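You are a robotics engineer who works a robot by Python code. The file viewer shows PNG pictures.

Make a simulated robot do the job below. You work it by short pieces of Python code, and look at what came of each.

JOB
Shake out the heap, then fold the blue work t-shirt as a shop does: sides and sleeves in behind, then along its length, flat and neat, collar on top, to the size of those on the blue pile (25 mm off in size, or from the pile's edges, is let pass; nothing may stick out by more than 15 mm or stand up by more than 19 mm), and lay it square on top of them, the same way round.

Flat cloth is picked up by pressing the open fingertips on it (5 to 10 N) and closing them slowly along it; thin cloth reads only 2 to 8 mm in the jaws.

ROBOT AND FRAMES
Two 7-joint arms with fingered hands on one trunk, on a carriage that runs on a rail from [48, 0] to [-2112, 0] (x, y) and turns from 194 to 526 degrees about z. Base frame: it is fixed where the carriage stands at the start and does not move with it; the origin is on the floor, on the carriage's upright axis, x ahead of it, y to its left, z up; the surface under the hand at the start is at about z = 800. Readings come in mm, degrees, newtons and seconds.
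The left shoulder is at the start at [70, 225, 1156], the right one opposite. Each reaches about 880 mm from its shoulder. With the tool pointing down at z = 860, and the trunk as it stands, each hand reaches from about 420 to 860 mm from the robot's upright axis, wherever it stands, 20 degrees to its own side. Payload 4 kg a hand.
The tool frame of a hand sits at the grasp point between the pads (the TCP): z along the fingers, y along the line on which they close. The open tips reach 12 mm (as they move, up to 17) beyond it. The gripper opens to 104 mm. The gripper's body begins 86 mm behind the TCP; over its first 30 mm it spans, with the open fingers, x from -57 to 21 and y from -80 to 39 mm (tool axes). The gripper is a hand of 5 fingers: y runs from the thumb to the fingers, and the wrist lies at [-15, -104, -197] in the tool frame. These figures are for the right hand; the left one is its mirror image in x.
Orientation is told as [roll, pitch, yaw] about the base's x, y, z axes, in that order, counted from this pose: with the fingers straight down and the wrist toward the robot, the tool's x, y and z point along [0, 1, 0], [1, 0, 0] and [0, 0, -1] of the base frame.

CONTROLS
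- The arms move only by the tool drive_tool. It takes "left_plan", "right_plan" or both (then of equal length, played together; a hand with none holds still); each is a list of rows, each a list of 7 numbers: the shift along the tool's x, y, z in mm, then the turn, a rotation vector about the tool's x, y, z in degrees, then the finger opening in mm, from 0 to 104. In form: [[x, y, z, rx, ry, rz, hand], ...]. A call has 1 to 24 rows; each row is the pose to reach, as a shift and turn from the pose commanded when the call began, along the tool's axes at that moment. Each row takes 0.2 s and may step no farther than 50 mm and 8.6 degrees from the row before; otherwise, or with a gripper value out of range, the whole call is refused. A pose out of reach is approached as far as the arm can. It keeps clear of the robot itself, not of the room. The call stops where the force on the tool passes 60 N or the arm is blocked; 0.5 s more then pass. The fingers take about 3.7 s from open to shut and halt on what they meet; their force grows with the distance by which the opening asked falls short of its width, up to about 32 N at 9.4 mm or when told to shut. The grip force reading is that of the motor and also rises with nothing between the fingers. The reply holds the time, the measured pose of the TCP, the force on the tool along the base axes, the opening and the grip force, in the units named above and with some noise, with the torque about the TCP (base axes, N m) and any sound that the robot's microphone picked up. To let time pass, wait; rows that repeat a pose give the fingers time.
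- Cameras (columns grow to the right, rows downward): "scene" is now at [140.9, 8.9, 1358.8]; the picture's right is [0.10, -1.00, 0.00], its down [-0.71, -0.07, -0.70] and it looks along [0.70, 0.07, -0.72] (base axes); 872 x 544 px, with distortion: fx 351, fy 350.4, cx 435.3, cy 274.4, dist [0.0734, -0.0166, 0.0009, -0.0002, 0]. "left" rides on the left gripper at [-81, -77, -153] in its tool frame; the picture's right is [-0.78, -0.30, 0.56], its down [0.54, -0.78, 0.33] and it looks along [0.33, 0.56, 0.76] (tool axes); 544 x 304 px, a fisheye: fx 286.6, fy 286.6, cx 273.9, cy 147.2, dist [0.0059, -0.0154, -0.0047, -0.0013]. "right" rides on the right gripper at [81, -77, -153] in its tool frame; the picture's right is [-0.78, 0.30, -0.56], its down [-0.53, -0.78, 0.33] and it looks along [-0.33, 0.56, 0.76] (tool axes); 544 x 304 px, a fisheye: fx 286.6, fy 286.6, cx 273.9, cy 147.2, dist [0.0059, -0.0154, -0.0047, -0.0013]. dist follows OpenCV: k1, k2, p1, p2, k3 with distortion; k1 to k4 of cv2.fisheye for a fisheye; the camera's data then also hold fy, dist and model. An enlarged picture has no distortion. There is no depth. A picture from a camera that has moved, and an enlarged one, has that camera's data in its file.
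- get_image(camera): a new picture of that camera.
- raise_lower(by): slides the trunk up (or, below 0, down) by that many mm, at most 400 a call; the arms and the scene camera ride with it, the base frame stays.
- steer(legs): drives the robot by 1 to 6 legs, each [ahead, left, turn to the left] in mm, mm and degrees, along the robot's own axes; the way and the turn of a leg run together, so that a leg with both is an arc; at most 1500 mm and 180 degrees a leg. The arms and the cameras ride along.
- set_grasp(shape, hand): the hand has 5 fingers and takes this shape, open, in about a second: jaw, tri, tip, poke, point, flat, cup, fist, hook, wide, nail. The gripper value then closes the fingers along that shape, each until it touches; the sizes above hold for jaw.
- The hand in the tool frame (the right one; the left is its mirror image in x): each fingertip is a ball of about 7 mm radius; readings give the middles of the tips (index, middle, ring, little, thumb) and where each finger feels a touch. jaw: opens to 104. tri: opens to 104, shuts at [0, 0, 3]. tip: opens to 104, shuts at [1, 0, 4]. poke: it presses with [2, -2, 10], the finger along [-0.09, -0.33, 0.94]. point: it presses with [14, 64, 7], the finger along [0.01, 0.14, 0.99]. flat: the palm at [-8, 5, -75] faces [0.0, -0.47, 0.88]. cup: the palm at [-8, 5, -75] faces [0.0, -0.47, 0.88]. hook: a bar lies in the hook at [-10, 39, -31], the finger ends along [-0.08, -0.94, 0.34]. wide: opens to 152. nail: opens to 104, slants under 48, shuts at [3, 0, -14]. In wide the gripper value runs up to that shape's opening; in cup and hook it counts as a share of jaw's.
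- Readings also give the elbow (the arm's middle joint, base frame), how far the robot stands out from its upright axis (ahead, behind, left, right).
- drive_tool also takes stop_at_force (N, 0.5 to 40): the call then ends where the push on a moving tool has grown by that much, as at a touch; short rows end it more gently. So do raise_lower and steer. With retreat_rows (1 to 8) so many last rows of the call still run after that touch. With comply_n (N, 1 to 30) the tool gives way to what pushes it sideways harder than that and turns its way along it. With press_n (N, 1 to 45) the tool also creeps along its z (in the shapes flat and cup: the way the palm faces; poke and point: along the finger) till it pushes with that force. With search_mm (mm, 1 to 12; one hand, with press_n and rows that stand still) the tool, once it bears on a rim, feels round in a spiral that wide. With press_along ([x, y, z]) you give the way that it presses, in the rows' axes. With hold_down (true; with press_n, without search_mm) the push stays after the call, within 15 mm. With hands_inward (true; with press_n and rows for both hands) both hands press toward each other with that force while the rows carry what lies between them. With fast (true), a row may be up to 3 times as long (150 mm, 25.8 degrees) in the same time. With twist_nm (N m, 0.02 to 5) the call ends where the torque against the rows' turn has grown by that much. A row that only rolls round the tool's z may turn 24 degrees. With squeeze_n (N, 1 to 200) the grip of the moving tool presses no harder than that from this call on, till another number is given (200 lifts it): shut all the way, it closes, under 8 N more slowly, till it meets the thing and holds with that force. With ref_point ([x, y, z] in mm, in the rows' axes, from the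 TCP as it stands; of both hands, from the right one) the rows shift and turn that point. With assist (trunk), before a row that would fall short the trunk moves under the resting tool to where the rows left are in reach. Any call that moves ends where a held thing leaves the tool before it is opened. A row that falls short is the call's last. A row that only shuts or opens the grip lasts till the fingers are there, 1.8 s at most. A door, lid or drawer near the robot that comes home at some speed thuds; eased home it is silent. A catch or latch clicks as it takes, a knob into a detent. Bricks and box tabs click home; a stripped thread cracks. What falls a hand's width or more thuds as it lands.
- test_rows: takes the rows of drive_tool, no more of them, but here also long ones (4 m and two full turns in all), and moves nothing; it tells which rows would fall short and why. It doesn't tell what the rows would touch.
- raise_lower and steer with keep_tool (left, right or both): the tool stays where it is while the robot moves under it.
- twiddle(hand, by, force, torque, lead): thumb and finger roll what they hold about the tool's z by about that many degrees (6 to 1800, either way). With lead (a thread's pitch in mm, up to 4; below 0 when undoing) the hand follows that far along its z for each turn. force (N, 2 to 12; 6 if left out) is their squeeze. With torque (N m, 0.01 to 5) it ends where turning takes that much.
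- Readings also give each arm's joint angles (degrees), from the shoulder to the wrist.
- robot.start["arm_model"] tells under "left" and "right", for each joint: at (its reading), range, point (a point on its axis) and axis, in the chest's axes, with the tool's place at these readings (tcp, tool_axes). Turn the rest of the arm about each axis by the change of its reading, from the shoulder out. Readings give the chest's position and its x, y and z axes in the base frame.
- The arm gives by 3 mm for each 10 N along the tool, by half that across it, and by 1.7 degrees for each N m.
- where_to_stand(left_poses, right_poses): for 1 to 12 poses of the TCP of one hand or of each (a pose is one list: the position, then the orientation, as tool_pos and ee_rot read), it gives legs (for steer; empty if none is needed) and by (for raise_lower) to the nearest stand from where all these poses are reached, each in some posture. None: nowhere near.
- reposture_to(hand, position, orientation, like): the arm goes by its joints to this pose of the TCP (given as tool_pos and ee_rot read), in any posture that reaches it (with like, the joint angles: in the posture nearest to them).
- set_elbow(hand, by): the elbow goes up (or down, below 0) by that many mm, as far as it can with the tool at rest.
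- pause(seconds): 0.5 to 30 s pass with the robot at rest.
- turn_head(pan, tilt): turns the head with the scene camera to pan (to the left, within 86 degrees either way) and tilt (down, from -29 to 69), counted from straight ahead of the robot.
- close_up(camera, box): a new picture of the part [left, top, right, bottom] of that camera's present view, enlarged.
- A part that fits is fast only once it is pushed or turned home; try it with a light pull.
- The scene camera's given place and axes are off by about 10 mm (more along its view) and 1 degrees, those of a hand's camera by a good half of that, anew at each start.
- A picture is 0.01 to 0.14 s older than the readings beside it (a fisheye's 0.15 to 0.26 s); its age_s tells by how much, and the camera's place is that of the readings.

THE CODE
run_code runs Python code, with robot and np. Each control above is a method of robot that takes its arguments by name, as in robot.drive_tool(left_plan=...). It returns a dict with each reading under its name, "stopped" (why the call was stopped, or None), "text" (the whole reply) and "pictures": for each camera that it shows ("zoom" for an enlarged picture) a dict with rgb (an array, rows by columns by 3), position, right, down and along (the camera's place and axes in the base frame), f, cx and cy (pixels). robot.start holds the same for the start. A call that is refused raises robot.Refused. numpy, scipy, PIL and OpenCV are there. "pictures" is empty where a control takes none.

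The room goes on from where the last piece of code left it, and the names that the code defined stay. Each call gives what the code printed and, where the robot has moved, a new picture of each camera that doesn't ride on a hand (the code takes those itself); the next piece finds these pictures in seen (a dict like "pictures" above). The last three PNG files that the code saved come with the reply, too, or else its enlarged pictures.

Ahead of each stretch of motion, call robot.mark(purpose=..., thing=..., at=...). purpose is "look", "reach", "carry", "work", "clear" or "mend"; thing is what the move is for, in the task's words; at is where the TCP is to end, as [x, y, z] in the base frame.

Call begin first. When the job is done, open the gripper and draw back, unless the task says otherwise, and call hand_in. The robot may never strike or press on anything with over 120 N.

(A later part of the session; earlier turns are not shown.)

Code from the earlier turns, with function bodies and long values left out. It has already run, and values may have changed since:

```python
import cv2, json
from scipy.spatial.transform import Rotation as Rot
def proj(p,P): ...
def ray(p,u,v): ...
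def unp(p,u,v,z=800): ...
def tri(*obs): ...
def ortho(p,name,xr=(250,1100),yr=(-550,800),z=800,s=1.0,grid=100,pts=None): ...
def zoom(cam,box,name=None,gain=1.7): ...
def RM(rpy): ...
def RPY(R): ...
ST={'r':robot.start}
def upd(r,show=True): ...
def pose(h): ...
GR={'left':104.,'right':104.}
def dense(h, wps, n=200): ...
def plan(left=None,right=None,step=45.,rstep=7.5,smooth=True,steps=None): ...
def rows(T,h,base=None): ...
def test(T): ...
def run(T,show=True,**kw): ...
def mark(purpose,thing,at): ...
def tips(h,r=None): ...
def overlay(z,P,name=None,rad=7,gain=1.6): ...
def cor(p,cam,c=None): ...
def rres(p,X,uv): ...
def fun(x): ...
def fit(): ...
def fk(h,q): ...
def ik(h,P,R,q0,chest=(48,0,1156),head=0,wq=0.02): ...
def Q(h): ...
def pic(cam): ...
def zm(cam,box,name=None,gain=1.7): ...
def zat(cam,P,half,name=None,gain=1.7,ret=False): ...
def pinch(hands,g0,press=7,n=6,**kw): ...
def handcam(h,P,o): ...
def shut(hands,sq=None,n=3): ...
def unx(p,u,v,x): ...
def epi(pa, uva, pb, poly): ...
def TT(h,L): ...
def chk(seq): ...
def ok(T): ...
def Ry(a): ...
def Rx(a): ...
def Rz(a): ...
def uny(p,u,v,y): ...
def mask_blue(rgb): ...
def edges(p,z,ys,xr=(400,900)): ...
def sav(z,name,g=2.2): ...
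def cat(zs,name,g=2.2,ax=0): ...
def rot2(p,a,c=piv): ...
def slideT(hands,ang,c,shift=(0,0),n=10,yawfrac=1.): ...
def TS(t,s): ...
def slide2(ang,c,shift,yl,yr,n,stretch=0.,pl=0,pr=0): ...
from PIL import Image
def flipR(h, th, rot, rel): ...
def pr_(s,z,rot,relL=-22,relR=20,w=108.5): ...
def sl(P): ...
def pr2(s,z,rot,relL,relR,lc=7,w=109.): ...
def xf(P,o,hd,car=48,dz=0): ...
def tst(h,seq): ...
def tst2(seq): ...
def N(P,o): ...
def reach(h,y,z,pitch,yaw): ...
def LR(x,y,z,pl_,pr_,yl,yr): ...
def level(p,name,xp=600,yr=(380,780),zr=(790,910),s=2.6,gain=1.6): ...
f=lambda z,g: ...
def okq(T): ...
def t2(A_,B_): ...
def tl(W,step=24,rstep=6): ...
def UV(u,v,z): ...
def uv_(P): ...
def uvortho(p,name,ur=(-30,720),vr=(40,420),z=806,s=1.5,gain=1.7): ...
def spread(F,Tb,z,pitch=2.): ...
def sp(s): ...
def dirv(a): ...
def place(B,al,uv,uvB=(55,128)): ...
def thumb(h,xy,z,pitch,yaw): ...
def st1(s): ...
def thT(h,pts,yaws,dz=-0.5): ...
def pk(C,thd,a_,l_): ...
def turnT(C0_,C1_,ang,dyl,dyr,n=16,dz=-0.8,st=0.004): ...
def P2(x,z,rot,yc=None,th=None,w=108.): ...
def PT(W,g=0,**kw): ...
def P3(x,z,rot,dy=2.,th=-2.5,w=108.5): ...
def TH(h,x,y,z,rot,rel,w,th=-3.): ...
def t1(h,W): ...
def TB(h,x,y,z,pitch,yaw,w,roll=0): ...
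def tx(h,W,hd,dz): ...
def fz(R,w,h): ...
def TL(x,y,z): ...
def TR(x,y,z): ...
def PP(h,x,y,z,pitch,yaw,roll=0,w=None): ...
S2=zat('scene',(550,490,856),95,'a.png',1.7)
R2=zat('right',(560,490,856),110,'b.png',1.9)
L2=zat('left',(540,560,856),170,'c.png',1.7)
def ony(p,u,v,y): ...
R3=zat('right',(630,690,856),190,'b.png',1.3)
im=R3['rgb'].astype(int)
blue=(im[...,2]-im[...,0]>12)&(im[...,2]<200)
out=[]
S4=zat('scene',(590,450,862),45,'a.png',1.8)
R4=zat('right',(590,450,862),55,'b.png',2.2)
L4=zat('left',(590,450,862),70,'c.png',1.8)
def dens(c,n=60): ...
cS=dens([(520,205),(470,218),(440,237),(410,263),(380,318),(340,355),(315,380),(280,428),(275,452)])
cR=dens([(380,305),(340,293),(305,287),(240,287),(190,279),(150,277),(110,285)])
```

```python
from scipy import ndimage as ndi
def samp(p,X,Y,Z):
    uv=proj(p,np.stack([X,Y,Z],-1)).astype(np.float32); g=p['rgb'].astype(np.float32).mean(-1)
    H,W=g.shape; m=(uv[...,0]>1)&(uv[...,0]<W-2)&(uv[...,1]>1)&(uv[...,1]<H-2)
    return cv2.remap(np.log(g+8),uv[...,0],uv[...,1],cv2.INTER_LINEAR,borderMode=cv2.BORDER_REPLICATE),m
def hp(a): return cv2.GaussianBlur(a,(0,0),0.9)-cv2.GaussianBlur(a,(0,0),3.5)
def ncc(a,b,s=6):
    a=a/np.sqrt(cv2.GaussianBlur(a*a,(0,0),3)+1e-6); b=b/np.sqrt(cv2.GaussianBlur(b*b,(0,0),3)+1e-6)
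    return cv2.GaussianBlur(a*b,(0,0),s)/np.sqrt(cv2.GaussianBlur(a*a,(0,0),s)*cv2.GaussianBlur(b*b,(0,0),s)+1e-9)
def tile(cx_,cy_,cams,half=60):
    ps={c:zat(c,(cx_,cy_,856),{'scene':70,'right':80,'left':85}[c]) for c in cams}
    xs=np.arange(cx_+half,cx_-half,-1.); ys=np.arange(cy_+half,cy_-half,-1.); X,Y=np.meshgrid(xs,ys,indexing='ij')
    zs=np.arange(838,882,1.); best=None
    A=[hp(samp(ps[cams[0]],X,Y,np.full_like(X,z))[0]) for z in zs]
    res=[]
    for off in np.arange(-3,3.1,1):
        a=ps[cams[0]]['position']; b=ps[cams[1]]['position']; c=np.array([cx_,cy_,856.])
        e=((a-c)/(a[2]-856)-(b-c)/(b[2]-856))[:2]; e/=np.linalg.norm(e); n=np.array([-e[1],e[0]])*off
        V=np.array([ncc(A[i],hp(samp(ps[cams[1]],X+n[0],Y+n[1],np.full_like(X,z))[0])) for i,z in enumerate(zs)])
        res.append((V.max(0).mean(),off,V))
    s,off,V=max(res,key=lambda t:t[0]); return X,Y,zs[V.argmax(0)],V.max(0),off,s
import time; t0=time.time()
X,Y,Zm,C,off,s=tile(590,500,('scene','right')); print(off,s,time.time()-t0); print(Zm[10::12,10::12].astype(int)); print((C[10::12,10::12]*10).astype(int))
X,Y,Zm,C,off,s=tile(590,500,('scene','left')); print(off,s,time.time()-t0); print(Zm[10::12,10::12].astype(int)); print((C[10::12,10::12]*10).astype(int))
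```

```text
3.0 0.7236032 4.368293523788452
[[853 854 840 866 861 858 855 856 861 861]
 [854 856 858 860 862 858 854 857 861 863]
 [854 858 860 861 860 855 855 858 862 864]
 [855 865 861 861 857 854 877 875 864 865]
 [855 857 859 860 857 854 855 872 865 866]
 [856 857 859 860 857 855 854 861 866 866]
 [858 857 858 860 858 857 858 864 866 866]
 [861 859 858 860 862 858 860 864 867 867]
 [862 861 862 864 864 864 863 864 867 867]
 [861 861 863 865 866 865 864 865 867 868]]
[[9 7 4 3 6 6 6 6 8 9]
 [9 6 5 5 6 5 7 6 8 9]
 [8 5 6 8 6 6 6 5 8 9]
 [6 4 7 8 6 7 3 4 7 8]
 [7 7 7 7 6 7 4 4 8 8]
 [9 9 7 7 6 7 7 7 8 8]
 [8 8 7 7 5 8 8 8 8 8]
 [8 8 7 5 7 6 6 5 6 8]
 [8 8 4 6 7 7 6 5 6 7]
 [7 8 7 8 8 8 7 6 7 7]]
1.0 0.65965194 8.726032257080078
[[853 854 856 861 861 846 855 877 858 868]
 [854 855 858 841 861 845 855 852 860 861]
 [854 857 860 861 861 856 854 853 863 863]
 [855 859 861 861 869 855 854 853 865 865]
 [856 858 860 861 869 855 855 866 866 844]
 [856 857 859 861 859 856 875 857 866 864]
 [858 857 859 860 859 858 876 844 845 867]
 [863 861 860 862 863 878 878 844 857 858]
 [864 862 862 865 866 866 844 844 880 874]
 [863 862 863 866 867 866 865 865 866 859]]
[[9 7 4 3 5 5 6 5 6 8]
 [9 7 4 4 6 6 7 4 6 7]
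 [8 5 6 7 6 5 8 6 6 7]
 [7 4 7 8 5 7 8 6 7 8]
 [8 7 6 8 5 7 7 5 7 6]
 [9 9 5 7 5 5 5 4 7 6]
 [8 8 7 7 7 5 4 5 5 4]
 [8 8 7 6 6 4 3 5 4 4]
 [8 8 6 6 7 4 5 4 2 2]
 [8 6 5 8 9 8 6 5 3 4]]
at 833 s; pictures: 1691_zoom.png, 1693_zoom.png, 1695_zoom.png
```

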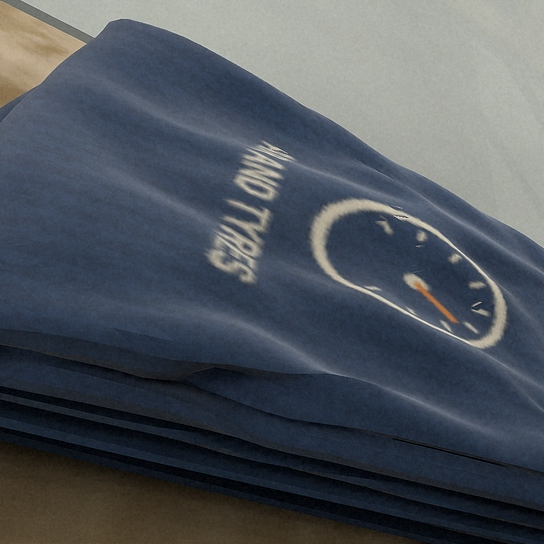

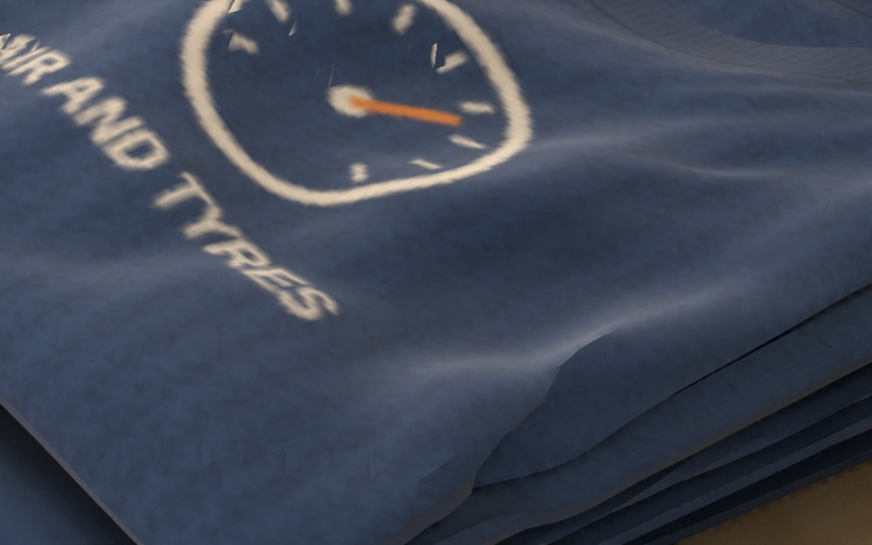

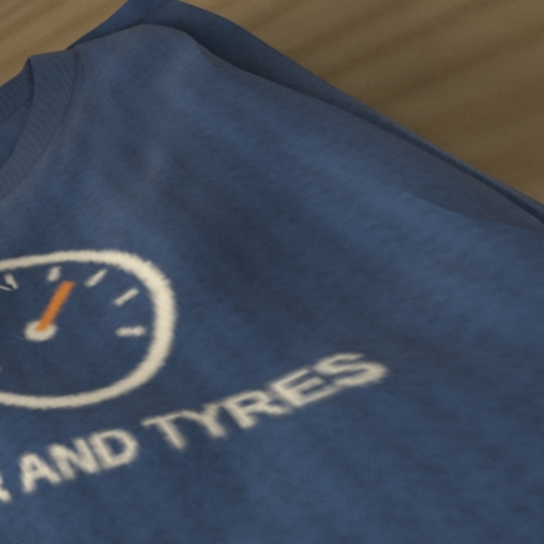

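```python
def tile(cx_,cy_,cams,half=62,offs=(1,2,3,4)):
    ps={c:zat(c,(cx_,cy_,856),{'scene':72,'right':85,'left':90}[c]) for c in cams}
    xs=np.arange(cx_+half,cx_-half,-1.); ys=np.arange(cy_+half,cy_-half,-1.); X,Y=np.meshgrid(xs,ys,indexing='ij')
    zs=np.arange(840,880,1.)
    A=[hp(samp(ps[cams[0]],X,Y,np.full_like(X,z))[0]) for z in zs]; res=[]
    for off in offs:
        a=ps[cams[0]]['position']; b=ps[cams[1]]['position']; c=np.array([cx_,cy_,856.])
        e=((a-c)/(a[2]-856)-(b-c)/(b[2]-856))[:2]; e/=np.linalg.norm(e); n=np.array([-e[1],e[0]])*off
        V=np.array([ncc(A[i],hp(samp(ps[cams[1]],X+n[0],Y+n[1],np.full_like(X,z))[0])) for i,z in enumerate(zs)])
        res.append((V.max(0).mean(),off,V))
    s,off,V=max(res,key=lambda t:t[0]); V=ndi.gaussian_filter(V,(0.8,2,2)); return X,Y,zs[V.argmax(0)],V.max(0),off,s
def hmap(cams=('scene','right'),offs=(1,2,3,4)):
    H=np.full((360,300),np.nan); Cc=np.zeros((360,300))
    for cx_ in (530,640,750):
        for cy_ in (480,565,650):
            X,Y,Zm,C,off,s=tile(cx_,cy_,cams,offs=offs); i=(820-X).astype(int); j=(715-Y).astype(int); m=(i>=0)&(i<360)&(j>=0)&(j<300)
            m&=C>Cc[np.clip(i,0,359),np.clip(j,0,299)]; H[i[m],j[m]]=Zm[m]; Cc[i[m],j[m]]=C[m]
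    return H,Cc
def showH(H,Cc,th=0.5):
    print('   y',' '.join('%3d'%(715-j) for j in range(25,290,15)))
    for i in range(10,345,15): print('%4d'%(820-i),' '.join(('%3d'%(H[i,j]-800) if Cc[i,j]>th else '  .') for j in range(25,290,15)))
    v=H[30:335,25:280][Cc[30:335,25:280]>th]; print(np.percentile(v,[10,50,90,98]))
H,Cc=hmap(); showH(H,Cc)
im=cv2.applyColorMap(np.clip((np.nan_to_num(H)-845)*255/30,0,255).astype(np.uint8),cv2.COLORMAP_JET)[...,::-1].copy(); im[Cc<0.5]=0
Image.fromarray(im).resize((600,720)).save('a.png')
```

```text
y 690 675 660 645 630 615 600 585 570 555 540 525 510 495 480 465 450 435
 810   .   .  53  56  57  47  58  42  43  43  60  65  50  57  50  49  57  64
 795   .  53  53  53  54  48  48  48  48  49  51  52  55  57  71  52  50  51
 780  55  55  53  50  51  50  47  48  47   .  60  45  49  51  55  55  53  49
 765   .  55  52  49  50  50  49  48  47  47  48  47  48  51  53  56  58  49
 750   .  53  52  51  50  50  49  47  44  43  46  47  49  51  53  56  59  49
 735  49  52  53  52  52  51  49  46  44   .  45  48  50  52  54  56  61  48
 720   .  52  53  53  53  52  49   .   .  44  48  50  52  53  54  56  62  49
 705  46  54  53  54  54  53  51  48  47  49  51  51  52  54  54  58  60  51
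 690  56  56  54  56  56  54  51  51  53  53  52  52  51  55  56  59  60  52
 675  56  57  57  59  60  54  54  56  55  52  50  51  54  56  57  58  59  57
 660   .  58  58  61  63  57  59  60  55  51  51  53  56  58  56  57  59  56
 645  60  60  59   .  65  63  63  60  54  52  52   .  59  58  56  56  60  55
 630  60  61  61  64  66  66  64  63  53  53  55  56  59  58  55  56  61  55
 615  60  60  62  64  66  67  65   .  54  53  57  59  61  56  54  58  62  56
 600  60  61  62  63  64  66  66  62  55  54  65  59  60  54  54   .  64  56
 585  62  62  60  61  62  66  66  64  60  55  58  59  60  55  55  67  65  54
 570  64  63  59  58   .   .  66  64  61  58  58  59  60  58  57  64  66  53
 555  64  63  57  56   .   .  66  66  65  62  59  59  62  62  60   .   .  55
 540  66  65   .  56   .   .  65  65  64  62  61  63  65  65  64  65  68  55
 525  66  65   .  56  56   .  62  61  60  58  62  65  66  66  66  65  67  55
 510  65  62   .  56  56  58  60  58  57  58  51  64  66  66  65  64  64   .
 495  63   .   .   .  56   .  59  57  57  59  61   .   .   .  47  62   .  51
 480   .   .   .   .   .   .   .   .   .   .   .  46  47  47  47  47  47   .
[849. 857. 865. 866.]
at 833 s; pictures: a.png
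```

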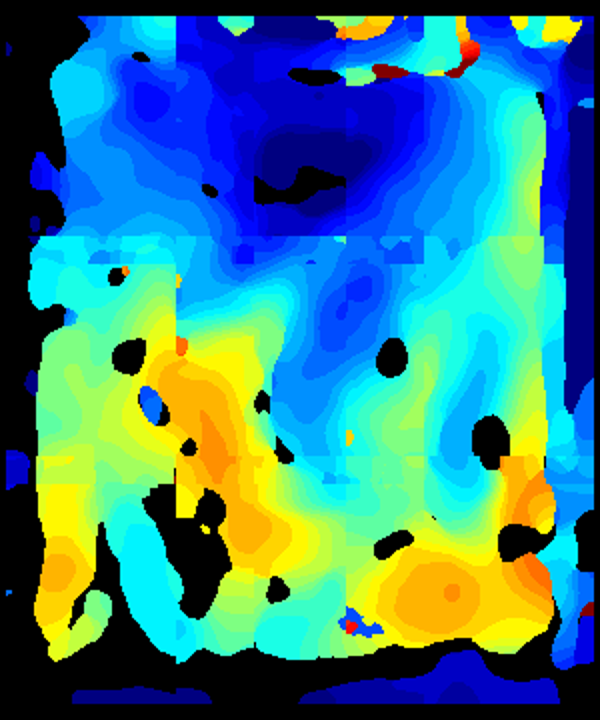

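```python
print(ST['r']['robot x, y, heading'],ST['r']['chest position'])
ch=np.array(ST['r']['chest position'],float)
def TBz(h,x,y,z,pitch,yaw,w,roll=0):
    R=Rot.from_euler('z',yaw,degrees=True).as_matrix()@RM((roll,pitch,0)); return (np.array([x,y,z],float)-R@np.array([0,-8.5-w/2,3.]),R,w)
for yaw in (20,30,40,50,60):
    W=[TBz('right',455,470,880,-35,yaw,30),TBz('right',488,478,847,-35,yaw,30),TBz('right',425,474,853,-35,yaw,30)]
    print('R',yaw,t1('right',W))
for yaw in (0,10,20):
    W=[TBz('left',455,645,880,-35,yaw,30),TBz('left',488,645,847,-35,yaw,30),TBz('left',425,645,853,-35,yaw,30)]
    print('L',yaw,t1('left',W))
```

```text
[44.7, 0.9, 21.2] [45.2, 0.7, 1151.0]
R 20 right hand would fall short: row 15, 16, 17, 18, 19, 20, 21, 22, 23, 24 (row 15: the arm would meet the robot's body; short by 12.
R 30 right hand would fall short: row 16, 17, 18, 19, 20, 21, 22, 23, 24 (row 16: the arm would meet the robot's body; short by 4.0 mm 
R 40 right hand would fall short: row 23, 24 (row 23: the arm would meet the robot's body; short by 25.0 mm and 0.0 degrees; the last p
R 50 every row is in reach
R 60 every row is in reach
L 0 every row is in reach
L 10 every row is in reach
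L 20 every row is in reach
at 833 s; pictures: scene
```

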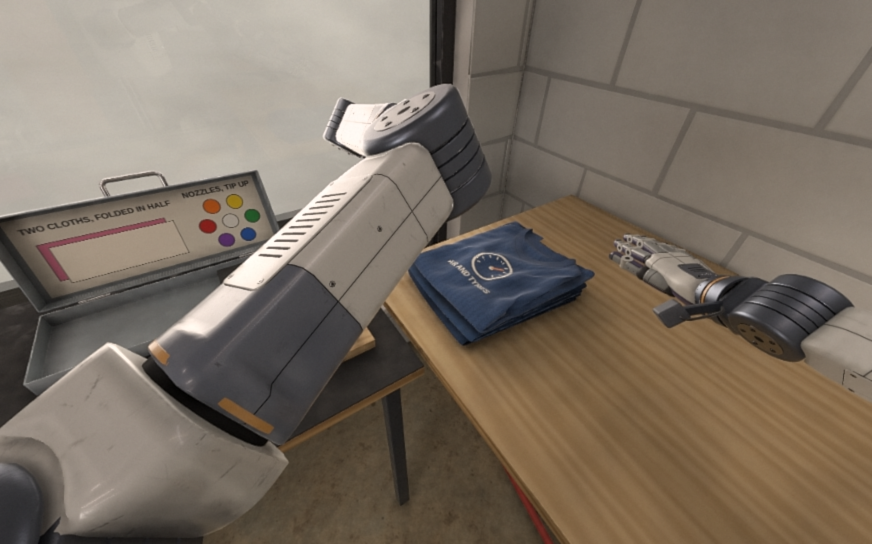

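```python
cx,cy,ch_=ST['r']['robot x, y, heading']; Cn=np.array([cx,cy,0.])
def tx2(h,W,hd,dz=0):
    L=[xf(w[0],w[1],hd,cx,dz)+(w[2],) for w in W]
    T=plan(**{h:L},step=25,rstep=6); n=len(T[h]); idx=np.unique(np.linspace(0,n-1,min(n,24)).round().astype(int))
    t=robot.test_rows(**{h+'_plan':rows([T[h][i] for i in idx],h)})['text'].split('\n')[0]
    return 'ok' if 'every row' in t else t[t.find('row'):][:110]
for hd in (21.2,28,35,42):
  for yaw in (15,25,35):
    W=[TBz('right',455,470,880,-35,yaw,30),TBz('right',488,470,847,-35,yaw,30),TBz('right',425,466,853,-35,yaw,30)]
    print(hd,'R',yaw,tx2('right',W,hd))
  for yaw in (5,15):
    W=[TBz('left',455,645,880,-35,yaw,30),TBz('left',488,645,847,-35,yaw,30),TBz('left',425,645,853,-35,yaw,30)]
    print(hd,'L',yaw,tx2('left',W,hd))
```

```text
21.2 R 15 row 11, 12, 13, 14, 15, 16, 17 (row 11: the arm would meet the robot's body; short by 24.0 mm and 4.0 degrees;
21.2 R 25 row 11, 12, 13, 14, 15, 16, 17 (row 11: the arm would meet the robot's body; short by 6.0 mm and 1.0 degrees; 
21.2 R 35 row 13, 14, 15, 16, 17 (row 13: the arm would meet the robot's body; short by 16.0 mm and 0.0 degrees; no clea
21.2 L 5 ok
21.2 L 15 ok
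28 R 15 row 10, 11, 12, 13, 14, 15 (row 10: the arm would meet the robot's body; short by 10.0 mm and 4.0 degrees; no 
28 R 25 row 14 (row 14: the arm would meet the robot's body; short by 20.0 mm and 0.0 degrees; the last pose is in rea
28 R 35 ok
28 L 5 ok
28 L 15 ok
35 R 15 ok
35 R 25 ok
35 R 35 ok
35 L 5 ok
35 L 15 ok
42 R 15 ok
42 R 25 ok
42 R 35 ok
42 L 5 ok
42 L 15 ok
at 833 s; pictures: scene
```

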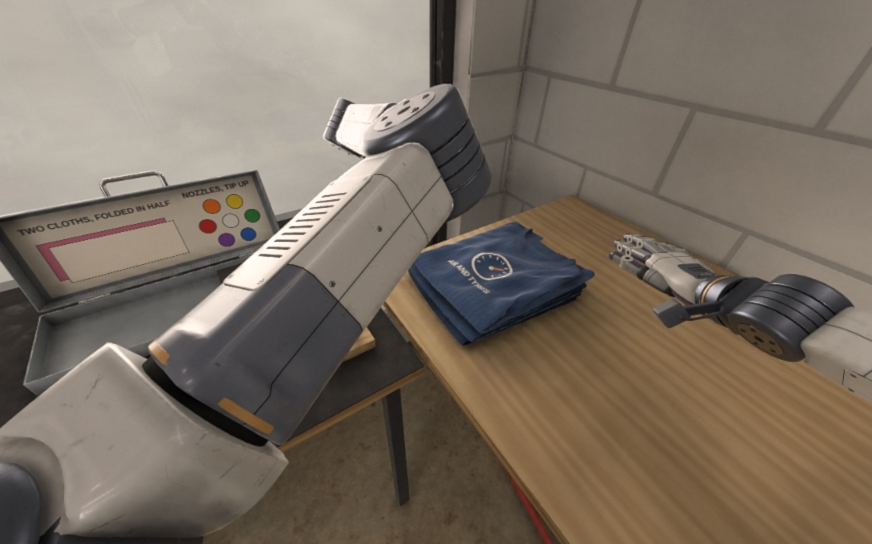

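```python
PL=lambda x,y,z,w,p=-35: TBz('left',x,y,z,p,3,w)
PR=lambda x,y,z,w,p=-35: TBz('right',x,y,z,p,27,w)
gL=PL(452,648,895,34); gR=PR(452,470,895,34)
mark('reach','blue work t-shirt',gL[0])
for h in('left','right'): upd(robot.set_grasp(shape='jaw',hand=h),False); GR[h]=ST['r'][h+'_gripper_width']
print(GR)
aL=xf(gL[0],gL[1],35.2,cx)+(34,); aR=xf(gR[0],gR[1],35.2,cx)+(34,); print(aL[0],aR[0])
T=plan(left=[aL],right=[aR],step=24,rstep=5)
if ok(T):
    run(T); upd(robot.steer(legs=[[0,0,14]])); print(ST['r']['robot x, y, heading'],tips('left').round(),tips('right').round())
    Al=zat('left',(480,640,848),70,'a.png',1.7); Ar=zat('right',(480,480,848),70,'b.png',1.7)
```

```text
{'left': 98.3, 'right': 97.4}
[615.48 527.46 912.08] [572.28 362.72 912.08]
t 838.2 stopped: None
  left [615.4, 527.3, 912.1] [0.0, -34.9, -10.8] F [0.2, 0.3, -0.2] w 33.3 g 0.2 q [106.0, -1.3, 144.8, 77.3, -46.9, -72.8, -132.2] el [337.0, 358.0, 1230.0]
  right [571.7, 362.5, 913.0] [0.1, -35.1, 13.0] F [0.2, 0.3, -0.2] w 33.9 g 0.1 q [68.4, -8.3, -89.7, 77.2, -3.6, -93.1, 92.5] el [456.0, -9.0, 1029.0]
t 839.6 stopped: None
  left [471.8, 649.5, 912.3] [0.0, -34.9, 3.2] F [0.1, -0.1, -0.4] w 33.0 g 0.1 q [106.0, -1.2, 144.8, 77.2, -46.9, -72.8, -132.1] el [242.0, 418.0, 1230.0]
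  right [469.3, 479.2, 912.9] [0.0, -35.0, 27.1] F [0.1, 0.6, -0.5] w 33.6 g 0.0 q [68.5, -8.3, -89.7, 77.1, -3.5, -93.0, 92.4] el [446.0, 91.0, 1029.0]
[47.8, -1.1, 35.1] [[495. 645. 923.]
 [492. 660. 922.]
 [491. 678. 927.]
 [485. 692. 937.]
 [453. 648. 896.]] [[487. 495. 924.]
 [494. 479. 923.]
 [500. 465. 927.]
 [502. 448. 938.]
 [453. 471. 896.]]
at 840 s; pictures: scene, a.png, b.png
```

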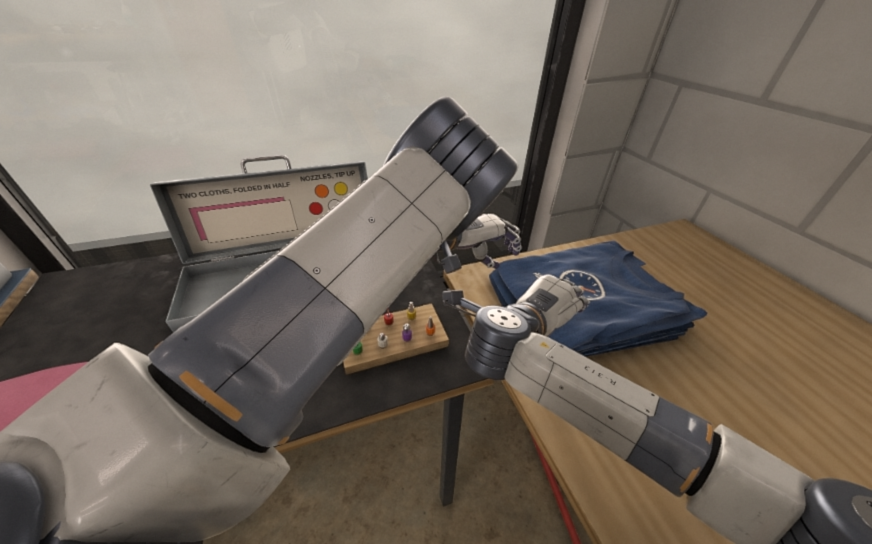

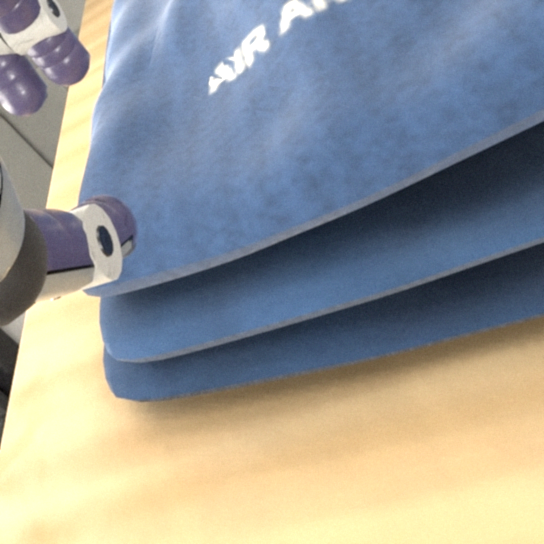

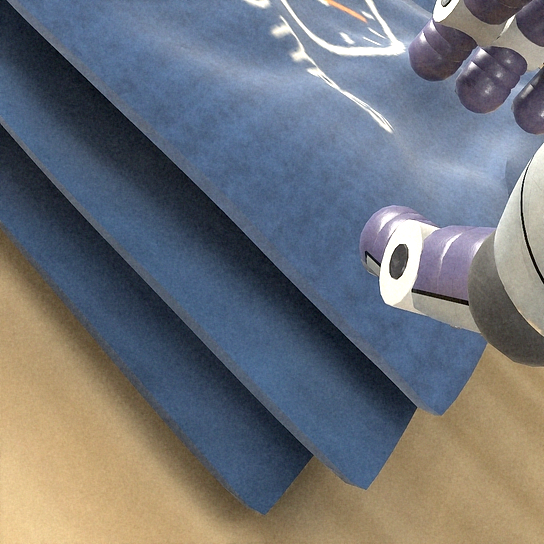

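```python
def onx(p,u,v,x):
    o,dd=ray(p,u,v); return o+dd*(x-o[0])/dd[0]
print('L fold',[onx(Al,u,v,475).round().tolist() for u,v in((100,294),(160,280),(230,260),(300,231),(400,188),(540,123))])
print('L pile',[onx(Al,u,v,466).round().tolist() for u,v in((130,361),(230,340),(300,321),(400,291),(540,245))])
print('R fold',[onx(Ar,u,v,476).round().tolist() for u,v in((436,414),(380,368),(300,292),(200,195),(100,98))])
print('R pile',[onx(Ar,u,v,459).round().tolist() for u,v in((350,484),(280,425),(200,344),(100,236))])
print(tri((Ar,436,414),(S2,382,488)),tri((Ar,358,488),(S2,322,541)),tri((Al,88,292),(R2,267,129)))
WL=[PL(458,648,860,34),PL(462,648,840,34),PL(488,648,846,10),PL(455,648,853,10),PL(420,648,850,34)]
WR=[PR(456,470,860,34),PR(460,470,840,34),PR(488,474,846,10),PR(453,474,853,10),PR(420,470,850,34)]
print(t1('left',WL)); print(t1('right',WR))
chk([(ST['r']['chest position'],35.1,a,b) for a,b in zip(WL,WR)])
```

```text
L fold [[475.0, 680.0, 861.0], [475.0, 661.0, 856.0], [475.0, 639.0, 851.0], [475.0, 617.0, 850.0], [475.0, 588.0, 849.0], [475.0, 552.0, 849.0]]
L pile [[466.0, 683.0, 840.0], [466.0, 653.0, 833.0], [466.0, 632.0, 829.0], [466.0, 603.0, 825.0], [466.0, 568.0, 822.0]]
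R fold [[476.0, 429.0, 853.0], [476.0, 448.0, 851.0], [476.0, 478.0, 850.0], [476.0, 517.0, 849.0], [476.0, 558.0, 848.0]]
R pile [[459.0, 435.0, 833.0], [459.0, 458.0, 830.0], [459.0, 488.0, 829.0], [459.0, 528.0, 830.0]]
(array([476.03, 428.44, 852.47]), [0.8, 0.8]) (array([458.03, 433.19, 833.77]), [0.8, 0.8]) (array([478.75, 685.13, 856.92]), [2.7, 2.7])
every row is in reach
every row is in reach
 l q[101, 0, 146, 73, -45, -72, -134] e0 el[244, 425, 1201] wr[278, 654, 979] r q[66, -9, -92, 74, -6, -90, 95] e0 el[440, 88, 1014] wr[303, 375, 979]
 l q[98, 0, 146, 70, -43, -72, -134] e0 el[245, 427, 1183] wr[282, 654, 959] r q[64, -9, -93, 72, -7, -88, 97] e0 el[437, 86, 1006] wr[307, 375, 959]
 l q[97, -1, 146, 67, -43, -69, -133] e0 el[248, 424, 1177] wr[298, 653, 958] r q[65, -7, -93, 71, -6, -86, 97] e0 el[444, 81, 1008] wr[326, 375, 958]
 l q[99, 0, 145, 74, -44, -74, -135] e0 el[244, 427, 1191] wr[265, 653, 965] r q[64, -10, -93, 73, -7, -91, 96] e0 el[433, 90, 1006] wr[291, 375, 965]
 l q[101, 1, 144, 78, -44, -78, -137] e0 el[240, 431, 1199] wr[240, 654, 969] r q[64, -12, -93, 74, -7, -94, 96] e0 el[423, 97, 1005] wr[267, 375, 969]
at 840 s; pictures: scene
```

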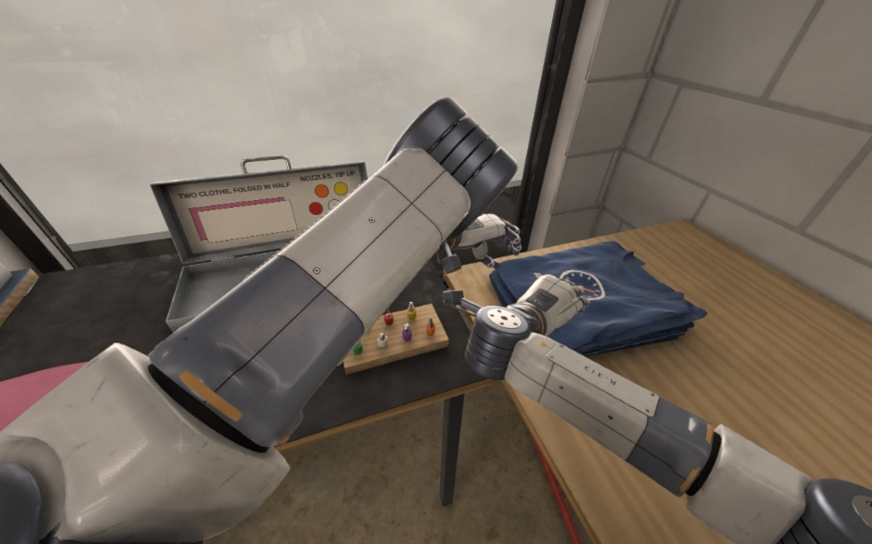

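```python
WL=[PL(459,650,862,34),PL(462,650,844,34)]; WR=[PR(458,470,862,34),PR(461,470,844,34)]
mark('reach','blue work t-shirt',WL[-1][0])
run(plan(left=WL,right=WR,steps=[18,5]),stop_at_force=4); print(tips('left').round(),tips('right').round())
Al=zat('left',(480,640,848),55,'a.png',1.7); Ar=zat('right',(480,480,848),55,'b.png',1.7)
```

```text
!! err 3.3 time: 842.6
left_tool_pos: [479.7, 651.6, 863.0]
left_ee_rot: [0.0, -34.9, 3.2]
left_wrist_force: [0.1, 0.0, 0.0]
left_moment: [0.02, -0.06, -0.04]
left_gripper_width: 33.0
left_grasp_force: 0.0
left_shape: jaw
left_fingertips: [[-6.2, 24.3, 4.3], [9.4, 23.1, 3.8], [27.1, 25.4, -0.3], [42.1, 27.0, -11.7], [-0.2, -24.5, 3.0]]
left_joint angles: [97.7, -1.7, 143.2, 70.7, -41.5, -72.7, -132.2]
left_e
t 842.6 stopped: stopped in row 6 (right hand): the force on the tool changed by as much as was asked; the commanded pose now lies on the row's line, as far along as the tool got
  left [479.7, 651.6, 863.0] [0.0, -34.9, 3.2] F [0.1, 0.0, 0.0] w 33.0 g 0.0 q [97.7, -1.7, 143.2, 70.7, -41.5, -72.7, -132.2] el [249.0, 421.0, 1182.0]
  right [476.8, 479.3, 864.1] [0.0, -35.0, 27.2] F [0.2, 1.0, 0.4] w 33.6 g 0.0 q [64.2, -8.3, -92.0, 72.4, -7.1, -88.6, 95.5] el [437.0, 85.0, 1006.0]
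[[502. 647. 873.]
 [500. 662. 873.]
 [499. 680. 878.]
 [493. 694. 888.]
 [461. 650. 847.]] [[494. 495. 875.]
 [502. 479. 875.]
 [507. 465. 878.]
 [510. 448. 890.]
 [462. 471. 848.]]
at 843 s; pictures: scene, a.png, b.png
```

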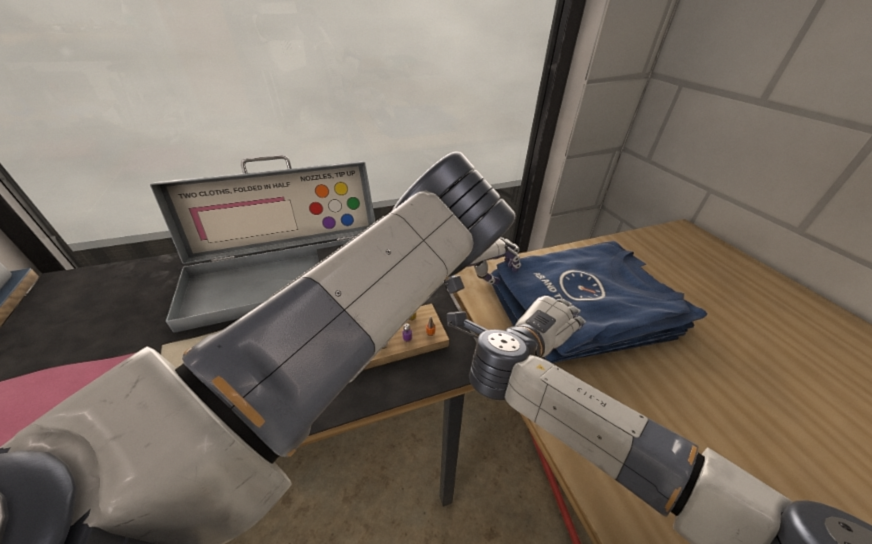

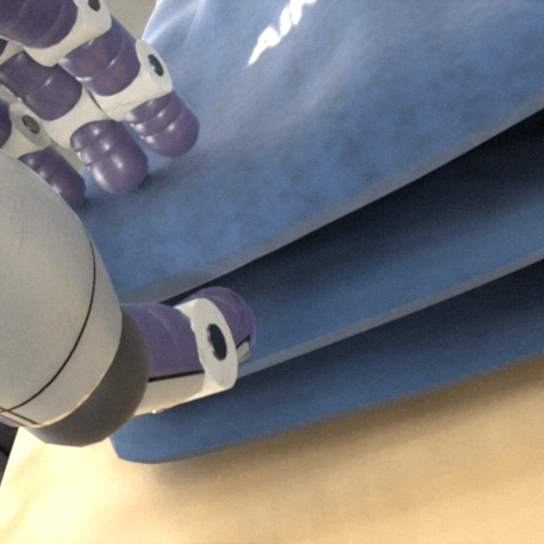

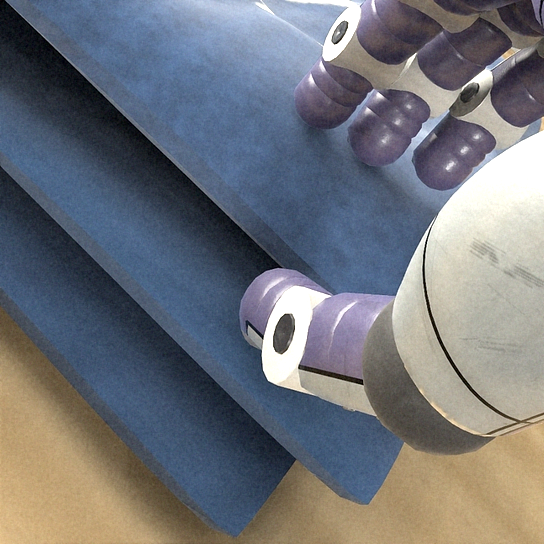

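```python
WL=[PL(472,650.5,848,34),PL(487,651,848.5,14)]; WR=[PR(471,475,848.5,34),PR(486,482,849,14)]
mark('reach','blue work t-shirt',WL[-1][0])
run(plan(left=WL,right=WR,steps=[4,2],smooth=False),squeeze_n=14); print(tips('left').round(),tips('right').round())
Al=zat('left',(490,640,852),55,'a.png',1.7); Ar=zat('right',(490,485,852),55,'b.png',1.7)
```

```text
t 844.8 stopped: None
  left [497.9, 650.9, 861.1] [0.0, -35.1, 2.7] F [-0.2, -0.8, 1.4] w 17.1 g 13.6 q [96.2, -2.0, 143.0, 66.6, -41.3, -70.5, -130.4] el [251.0, 420.0, 1173.0]
  right [495.3, 486.5, 861.1] [0.0, -35.1, 26.7] F [-1.3, 0.9, 2.3] w 14.0 g 4.9 q [64.3, -8.6, -91.2, 68.4, -7.2, -85.3, 95.4] el [436.0, 87.0, 1007.0]
[[511. 646. 866.]
 [511. 663. 867.]
 [506. 678. 867.]
 [500. 694. 878.]
 [492. 648. 857.]] [[504. 498. 866.]
 [511. 482. 866.]
 [514. 464. 866.]
 [516. 450. 878.]
 [491. 485. 858.]]
at 845 s; pictures: scene, a.png, b.png
```

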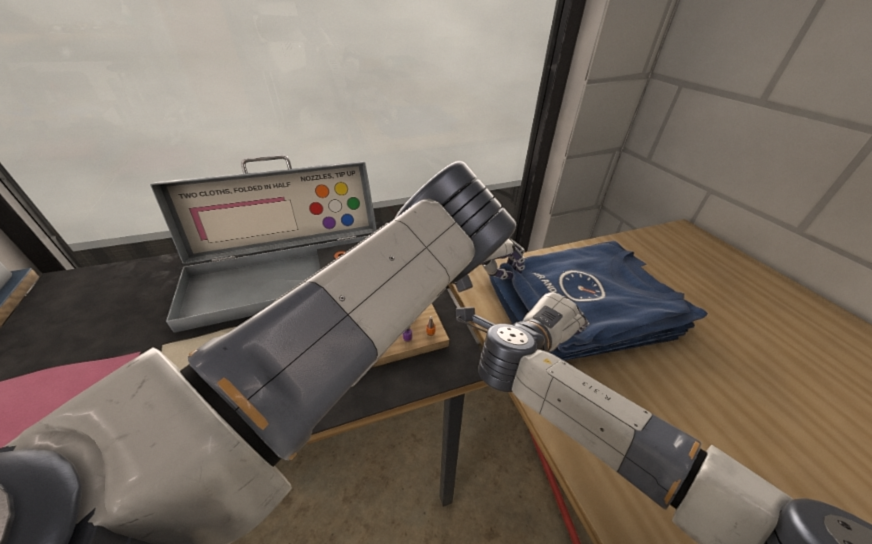

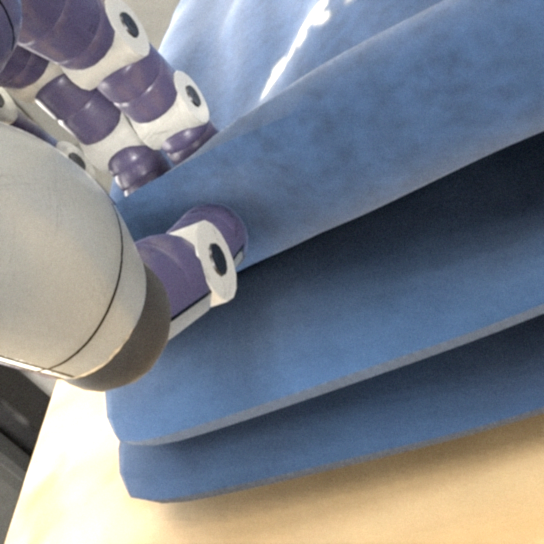

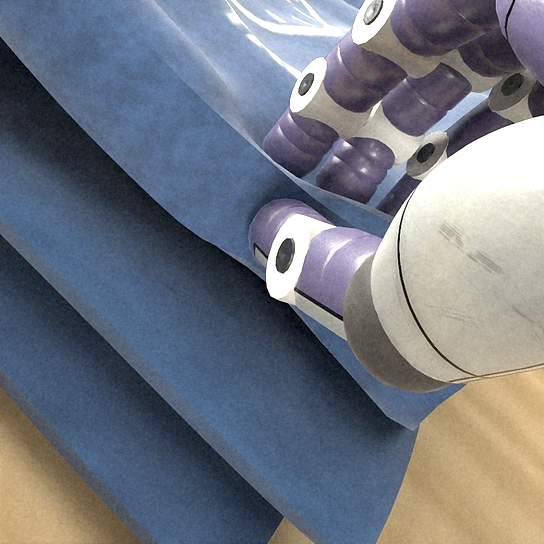

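```python
P,R=pose('left')
WL=[(P+[-3,0,12],R,GR['left']),(P+[-6,0,26],R,GR['left'])]
WR=[PR(474,476,853,28),PR(456,468,850,44)]
mark('mend','blue work t-shirt',WR[-1][0])
run(plan(left=WL,right=WR,steps=[4,5],smooth=False)); print(tips('left').round(),tips('right').round())
Al=zat('left',(490,620,860),65,'a.png',1.7); Ar=zat('right',(490,500,856),65,'b.png',1.7); Zx=zat('scene',(600,560,855),190,'c.png',1.6)
```

```text
t 847.3 stopped: None
  left [492.7, 651.1, 886.2] [0.0, -35.0, 2.7] F [0.3, -0.4, -0.7] w 10.9 g 0.1 q [100.3, -2.1, 143.7, 70.3, -43.7, -71.0, -130.4] el [249.0, 418.0, 1198.0]
  right [477.3, 478.6, 869.5] [0.0, -35.0, 27.2] F [0.0, 0.4, 0.0] w 44.2 g 0.1 q [64.0, -8.0, -91.0, 73.1, -7.5, -88.8, 94.6] el [438.0, 84.0, 1006.0]
[[505. 646. 890.]
 [505. 662. 890.]
 [498. 680. 891.]
 [491. 693. 902.]
 [484. 651. 877.]] [[497. 496. 883.]
 [505. 480. 883.]
 [511. 464. 886.]
 [514. 448. 898.]
 [458. 468. 851.]]
at 847 s; pictures: scene, a.png, b.png, c.png
```

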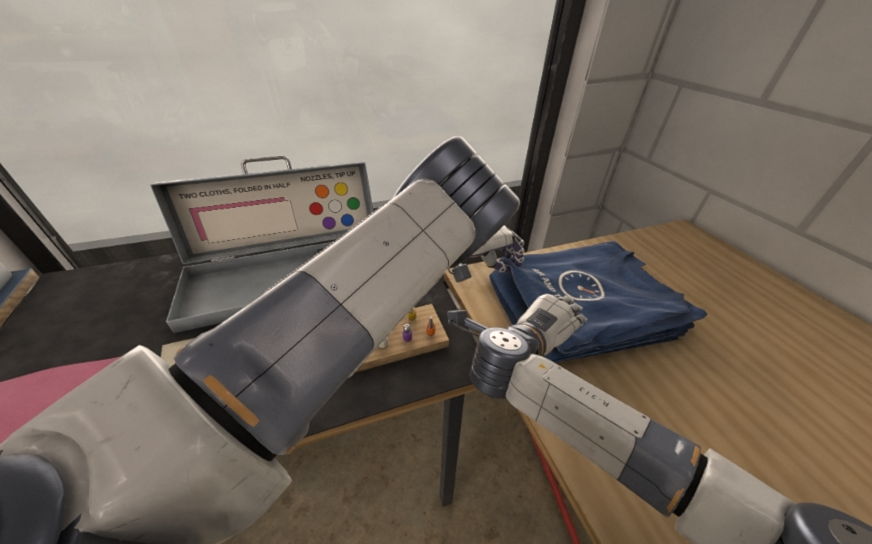

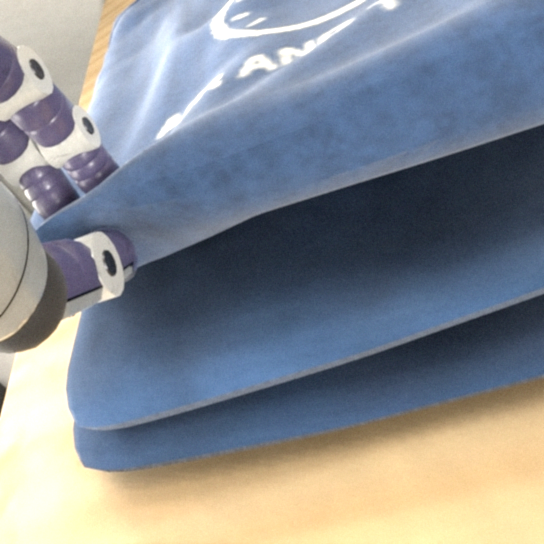

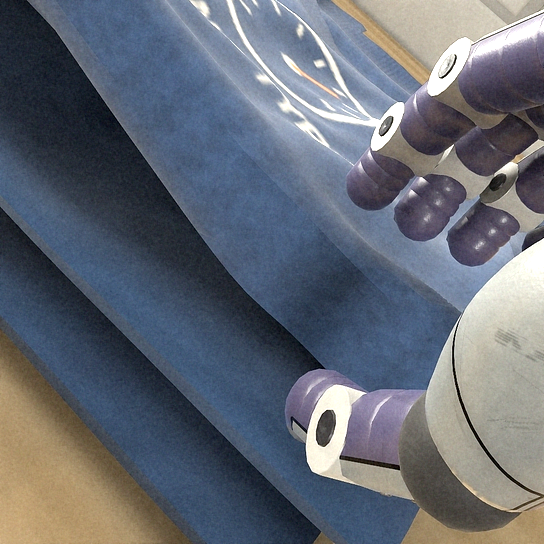

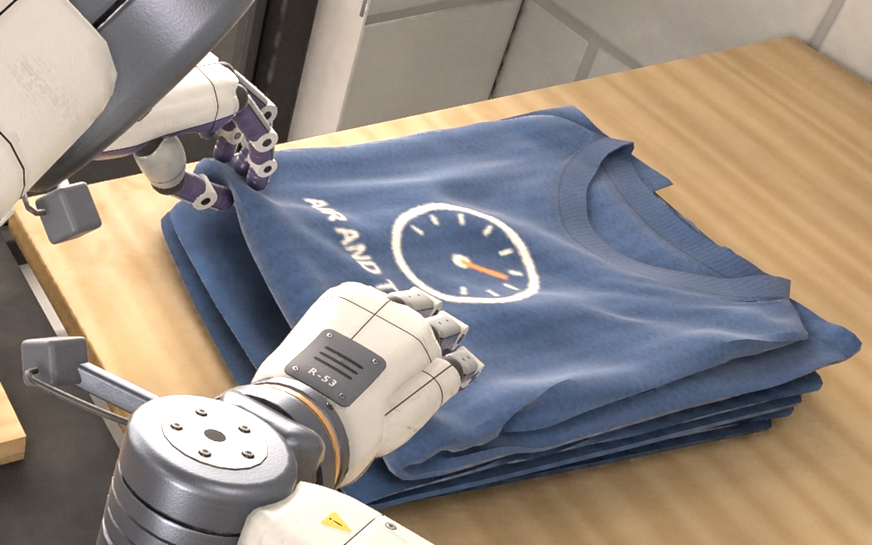

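```python
Al=zat('left',(490,560,860),110,'a.png',1.7); Ar=zat('right',(490,560,856),100,'b.png',1.7)
```

```text
at 847 s; pictures: a.png, b.png
```

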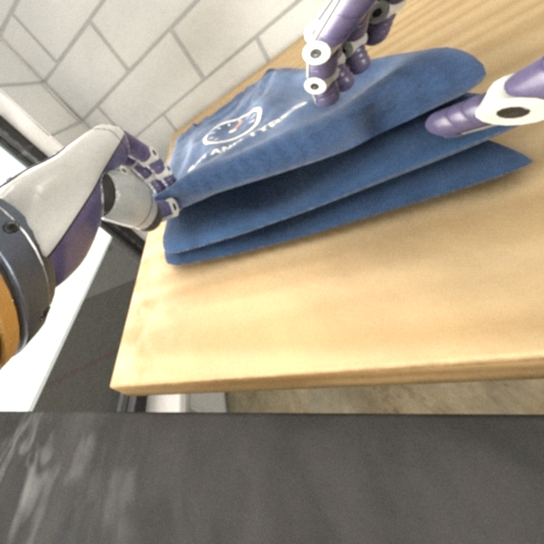

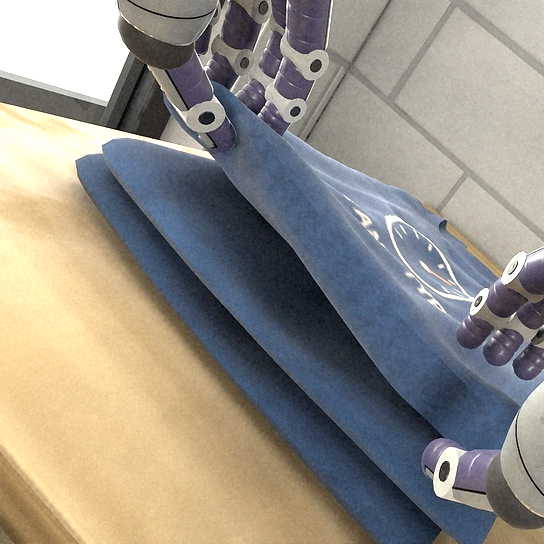

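```python
cZ=dens([(236,207),(247,245),(265,280),(280,310),(291,330)])
cL=dens([(183,208),(220,192),(300,166),(345,152),(370,139),(420,116),(470,92),(485,78)],200)
for u,v in [(240,190),(292,248),(330,303),(360,345),(392,390),(430,425)]:
    b=min(((sum(tri((Ar,u,v),(Zx,*a))[1]),tuple(a)) for a in cZ)); X=tri((Ar,u,v),(Zx,*b[1]))[0]
    b2=min(((sum(tri((Ar,u,v),(Al,*a))[1]),tuple(a)) for a in cL)); X2=tri((Ar,u,v),(Al,*b2[1]))[0]
    print(X.round(),round(b[0],1),X2.round(),round(b2[0],1),onx(Ar,u,v,480).round())
print(Al['position'],Ar['position'])
```

```text
[492. 631. 858.] 0.2 [518. 652. 845.] 0.2 [480. 622. 864.]
[481. 584. 860.] 0.4 [504. 598. 848.] 0.2 [480. 584. 861.]
[478. 552. 855.] 0.0 [503. 562. 841.] 0.0 [480. 553. 854.]
[466. 530. 864.] 15.4 [499. 534. 838.] 0.0 [480. 529. 849.]
[447. 509. 879.] 31.8 [490. 505. 838.] 0.0 [480. 504. 844.]
[431. 492. 895.] 40.6 [487. 480. 841.] 0.0 [480. 480. 845.]
[343.79 566.65 965.6 ] [309.07 483.76 948.44]
at 847 s; pictures: none, as the robot has not moved
```

```python
PR2=lambda x,y,z,w,p=-48,yaw=38: TBz('right',x,y,z,p,yaw,w)
WR=[PR2(452,540,850,50),PR2(494,566,849,50),PR2(494,566,865,10),PR2(494,485,858,30,-45,33),PR2(458,485,858,10,-45,33),PR2(425,470,850,40,-45,33)]
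print(t1('right',WR)); chk([(ST['r']['chest position'],35.1,None,b) for b in WR])
for w in WR: print('cam',(w[0]+w[1]@np.array([81,-77,-153.])).round(),'thenar',(w[0]+w[1]@np.array([0,-75,-86.])).round())
print(pose('left')[0]+pose('left')[1]@np.array([-81,-77,-153.]))
```

```text
every row is in reach
 r q[65, -16, -98, 57, -19, -73, 103] e0 el[406, 114, 1013] wr[306, 407, 931]
 r q[66, -20, -98, 43, -19, -63, 105] e0 el[389, 129, 1023] wr[348, 433, 930]
 r q[66, -18, -98, 48, -19, -66, 104] e0 el[397, 123, 1020] wr[338, 425, 931]
 r q[65, -5, -96, 71, -16, -81, 100] e0 el[452, 74, 1011] wr[335, 364, 942]
 r q[63, -8, -98, 74, -17, -86, 100] e0 el[437, 81, 1001] wr[293, 360, 935]
 r q[63, -8, -98, 77, -18, -90, 99] e0 el[434, 82, 997] wr[269, 351, 938]
cam [288. 515. 922.] thenar [378. 482. 879.]
cam [330. 541. 921.] thenar [420. 508. 878.]
cam [319. 532. 922.] thenar [409. 500. 879.]
cam [326. 472. 930.] thenar [411. 431. 885.]
cam [284. 468. 923.] thenar [369. 427. 877.]
cam [260. 459. 926.] thenar [345. 418. 880.]
[345.85 563.08 967.36]
at 847 s; pictures: scene
```

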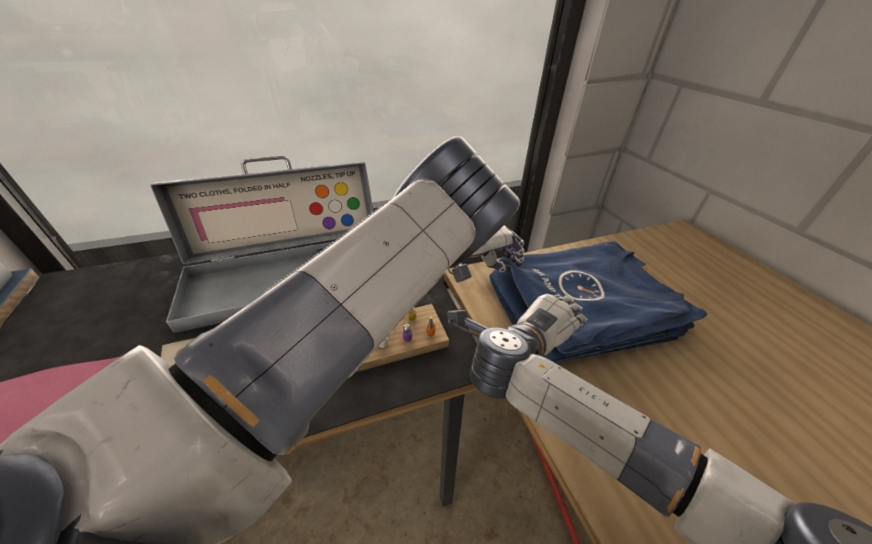

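```python
PR2=lambda x,y,z,w,p=-48,yaw=48: TBz('right',x,y,z,p,yaw,w)
P,R=pose('left'); Rl=Rot.from_euler('z',-10,degrees=True).as_matrix()@R
WL=[(P+[0,0,14],Rl,GR['left'])]; WR=[PR2(460,540,850,48)]
print(t1('right',WR+[PR2(495,575,849,48),PR2(495,575,870,10)]),t1('left',WL))
for w in WR+[PR2(495,575,849,48),PR2(495,575,870,10)]: print('cam',(w[0]+w[1]@np.array([81,-77,-153.])).round())
print(WL[0][0]+Rl@np.array([-81,-77,-153.]))
T=plan(left=WL,right=WR,step=14,rstep=4)
if ok(T):
    mark('mend','blue work t-shirt',WR[-1][0]); run(T); print(tips('left').round(),tips('right').round())
    Al=zat('left',(490,590,860),65,'a.png',1.7); Ar=zat('right',(490,570,856),65,'b.png',1.7); Zx=zat('scene',(520,580,855),150,'c.png',1.6)
```

```text
every row is in reach every row is in reach
cam [302. 486. 921.]
cam [337. 521. 920.]
cam [329. 511. 927.]
[332.8  589.92 981.36]
!! err 7.1 time: 849.0
left_tool_pos: [492.3, 650.8, 898.3]
left_ee_rot: [0.0, -35.0, -6.3]
left_wrist_force: [-0.2, -0.2, -0.2]
left_moment: [0.03, -0.08, -0.01]
left_gripper_width: 15.7
left_grasp_force: 0.0
left_shape: jaw
left_fingertips: [[-6.5, 13.2, 4.6], [11.5, 13.5, 4.0], [28.0, 13.7, 0.5], [42.1, 16.6, -11.9], [-0.4, -15.8, 3.2]]
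left_joint angles: [96.9, -1.1, 136.8, 62.6, -47.0, -78.8, -124.4]
le
t 849.0 stopped: stopped in row 7 (left hand): the held thing left the tool; the commanded pose is now the measured one
  left [492.3, 650.8, 898.3] [0.0, -35.0, -6.3] F [-0.2, -0.2, -0.2] w 15.7 g 0.0 q [96.9, -1.1, 136.8, 62.6, -47.0, -78.8, -124.4] el [246.0, 426.0, 1179.0]
  right [473.5, 547.4, 875.7] [0.3, -46.7, 45.6] F [-0.5, 0.3, -0.1] w 48.2 g 0.1 q [63.0, -8.6, -93.5, 64.9, -22.5, -65.2, 98.6] el [434.0, 85.0, 1000.0]
[[505. 643. 902.]
 [507. 661. 903.]
 [507. 677. 906.]
 [504. 692. 918.]
 [481. 652. 887.]] [[485. 569. 896.]
 [498. 557. 895.]
 [509. 543. 899.]
 [513. 527. 908.]
 [461. 535. 851.]]
at 849 s; pictures: scene, a.png, b.png, c.png
```

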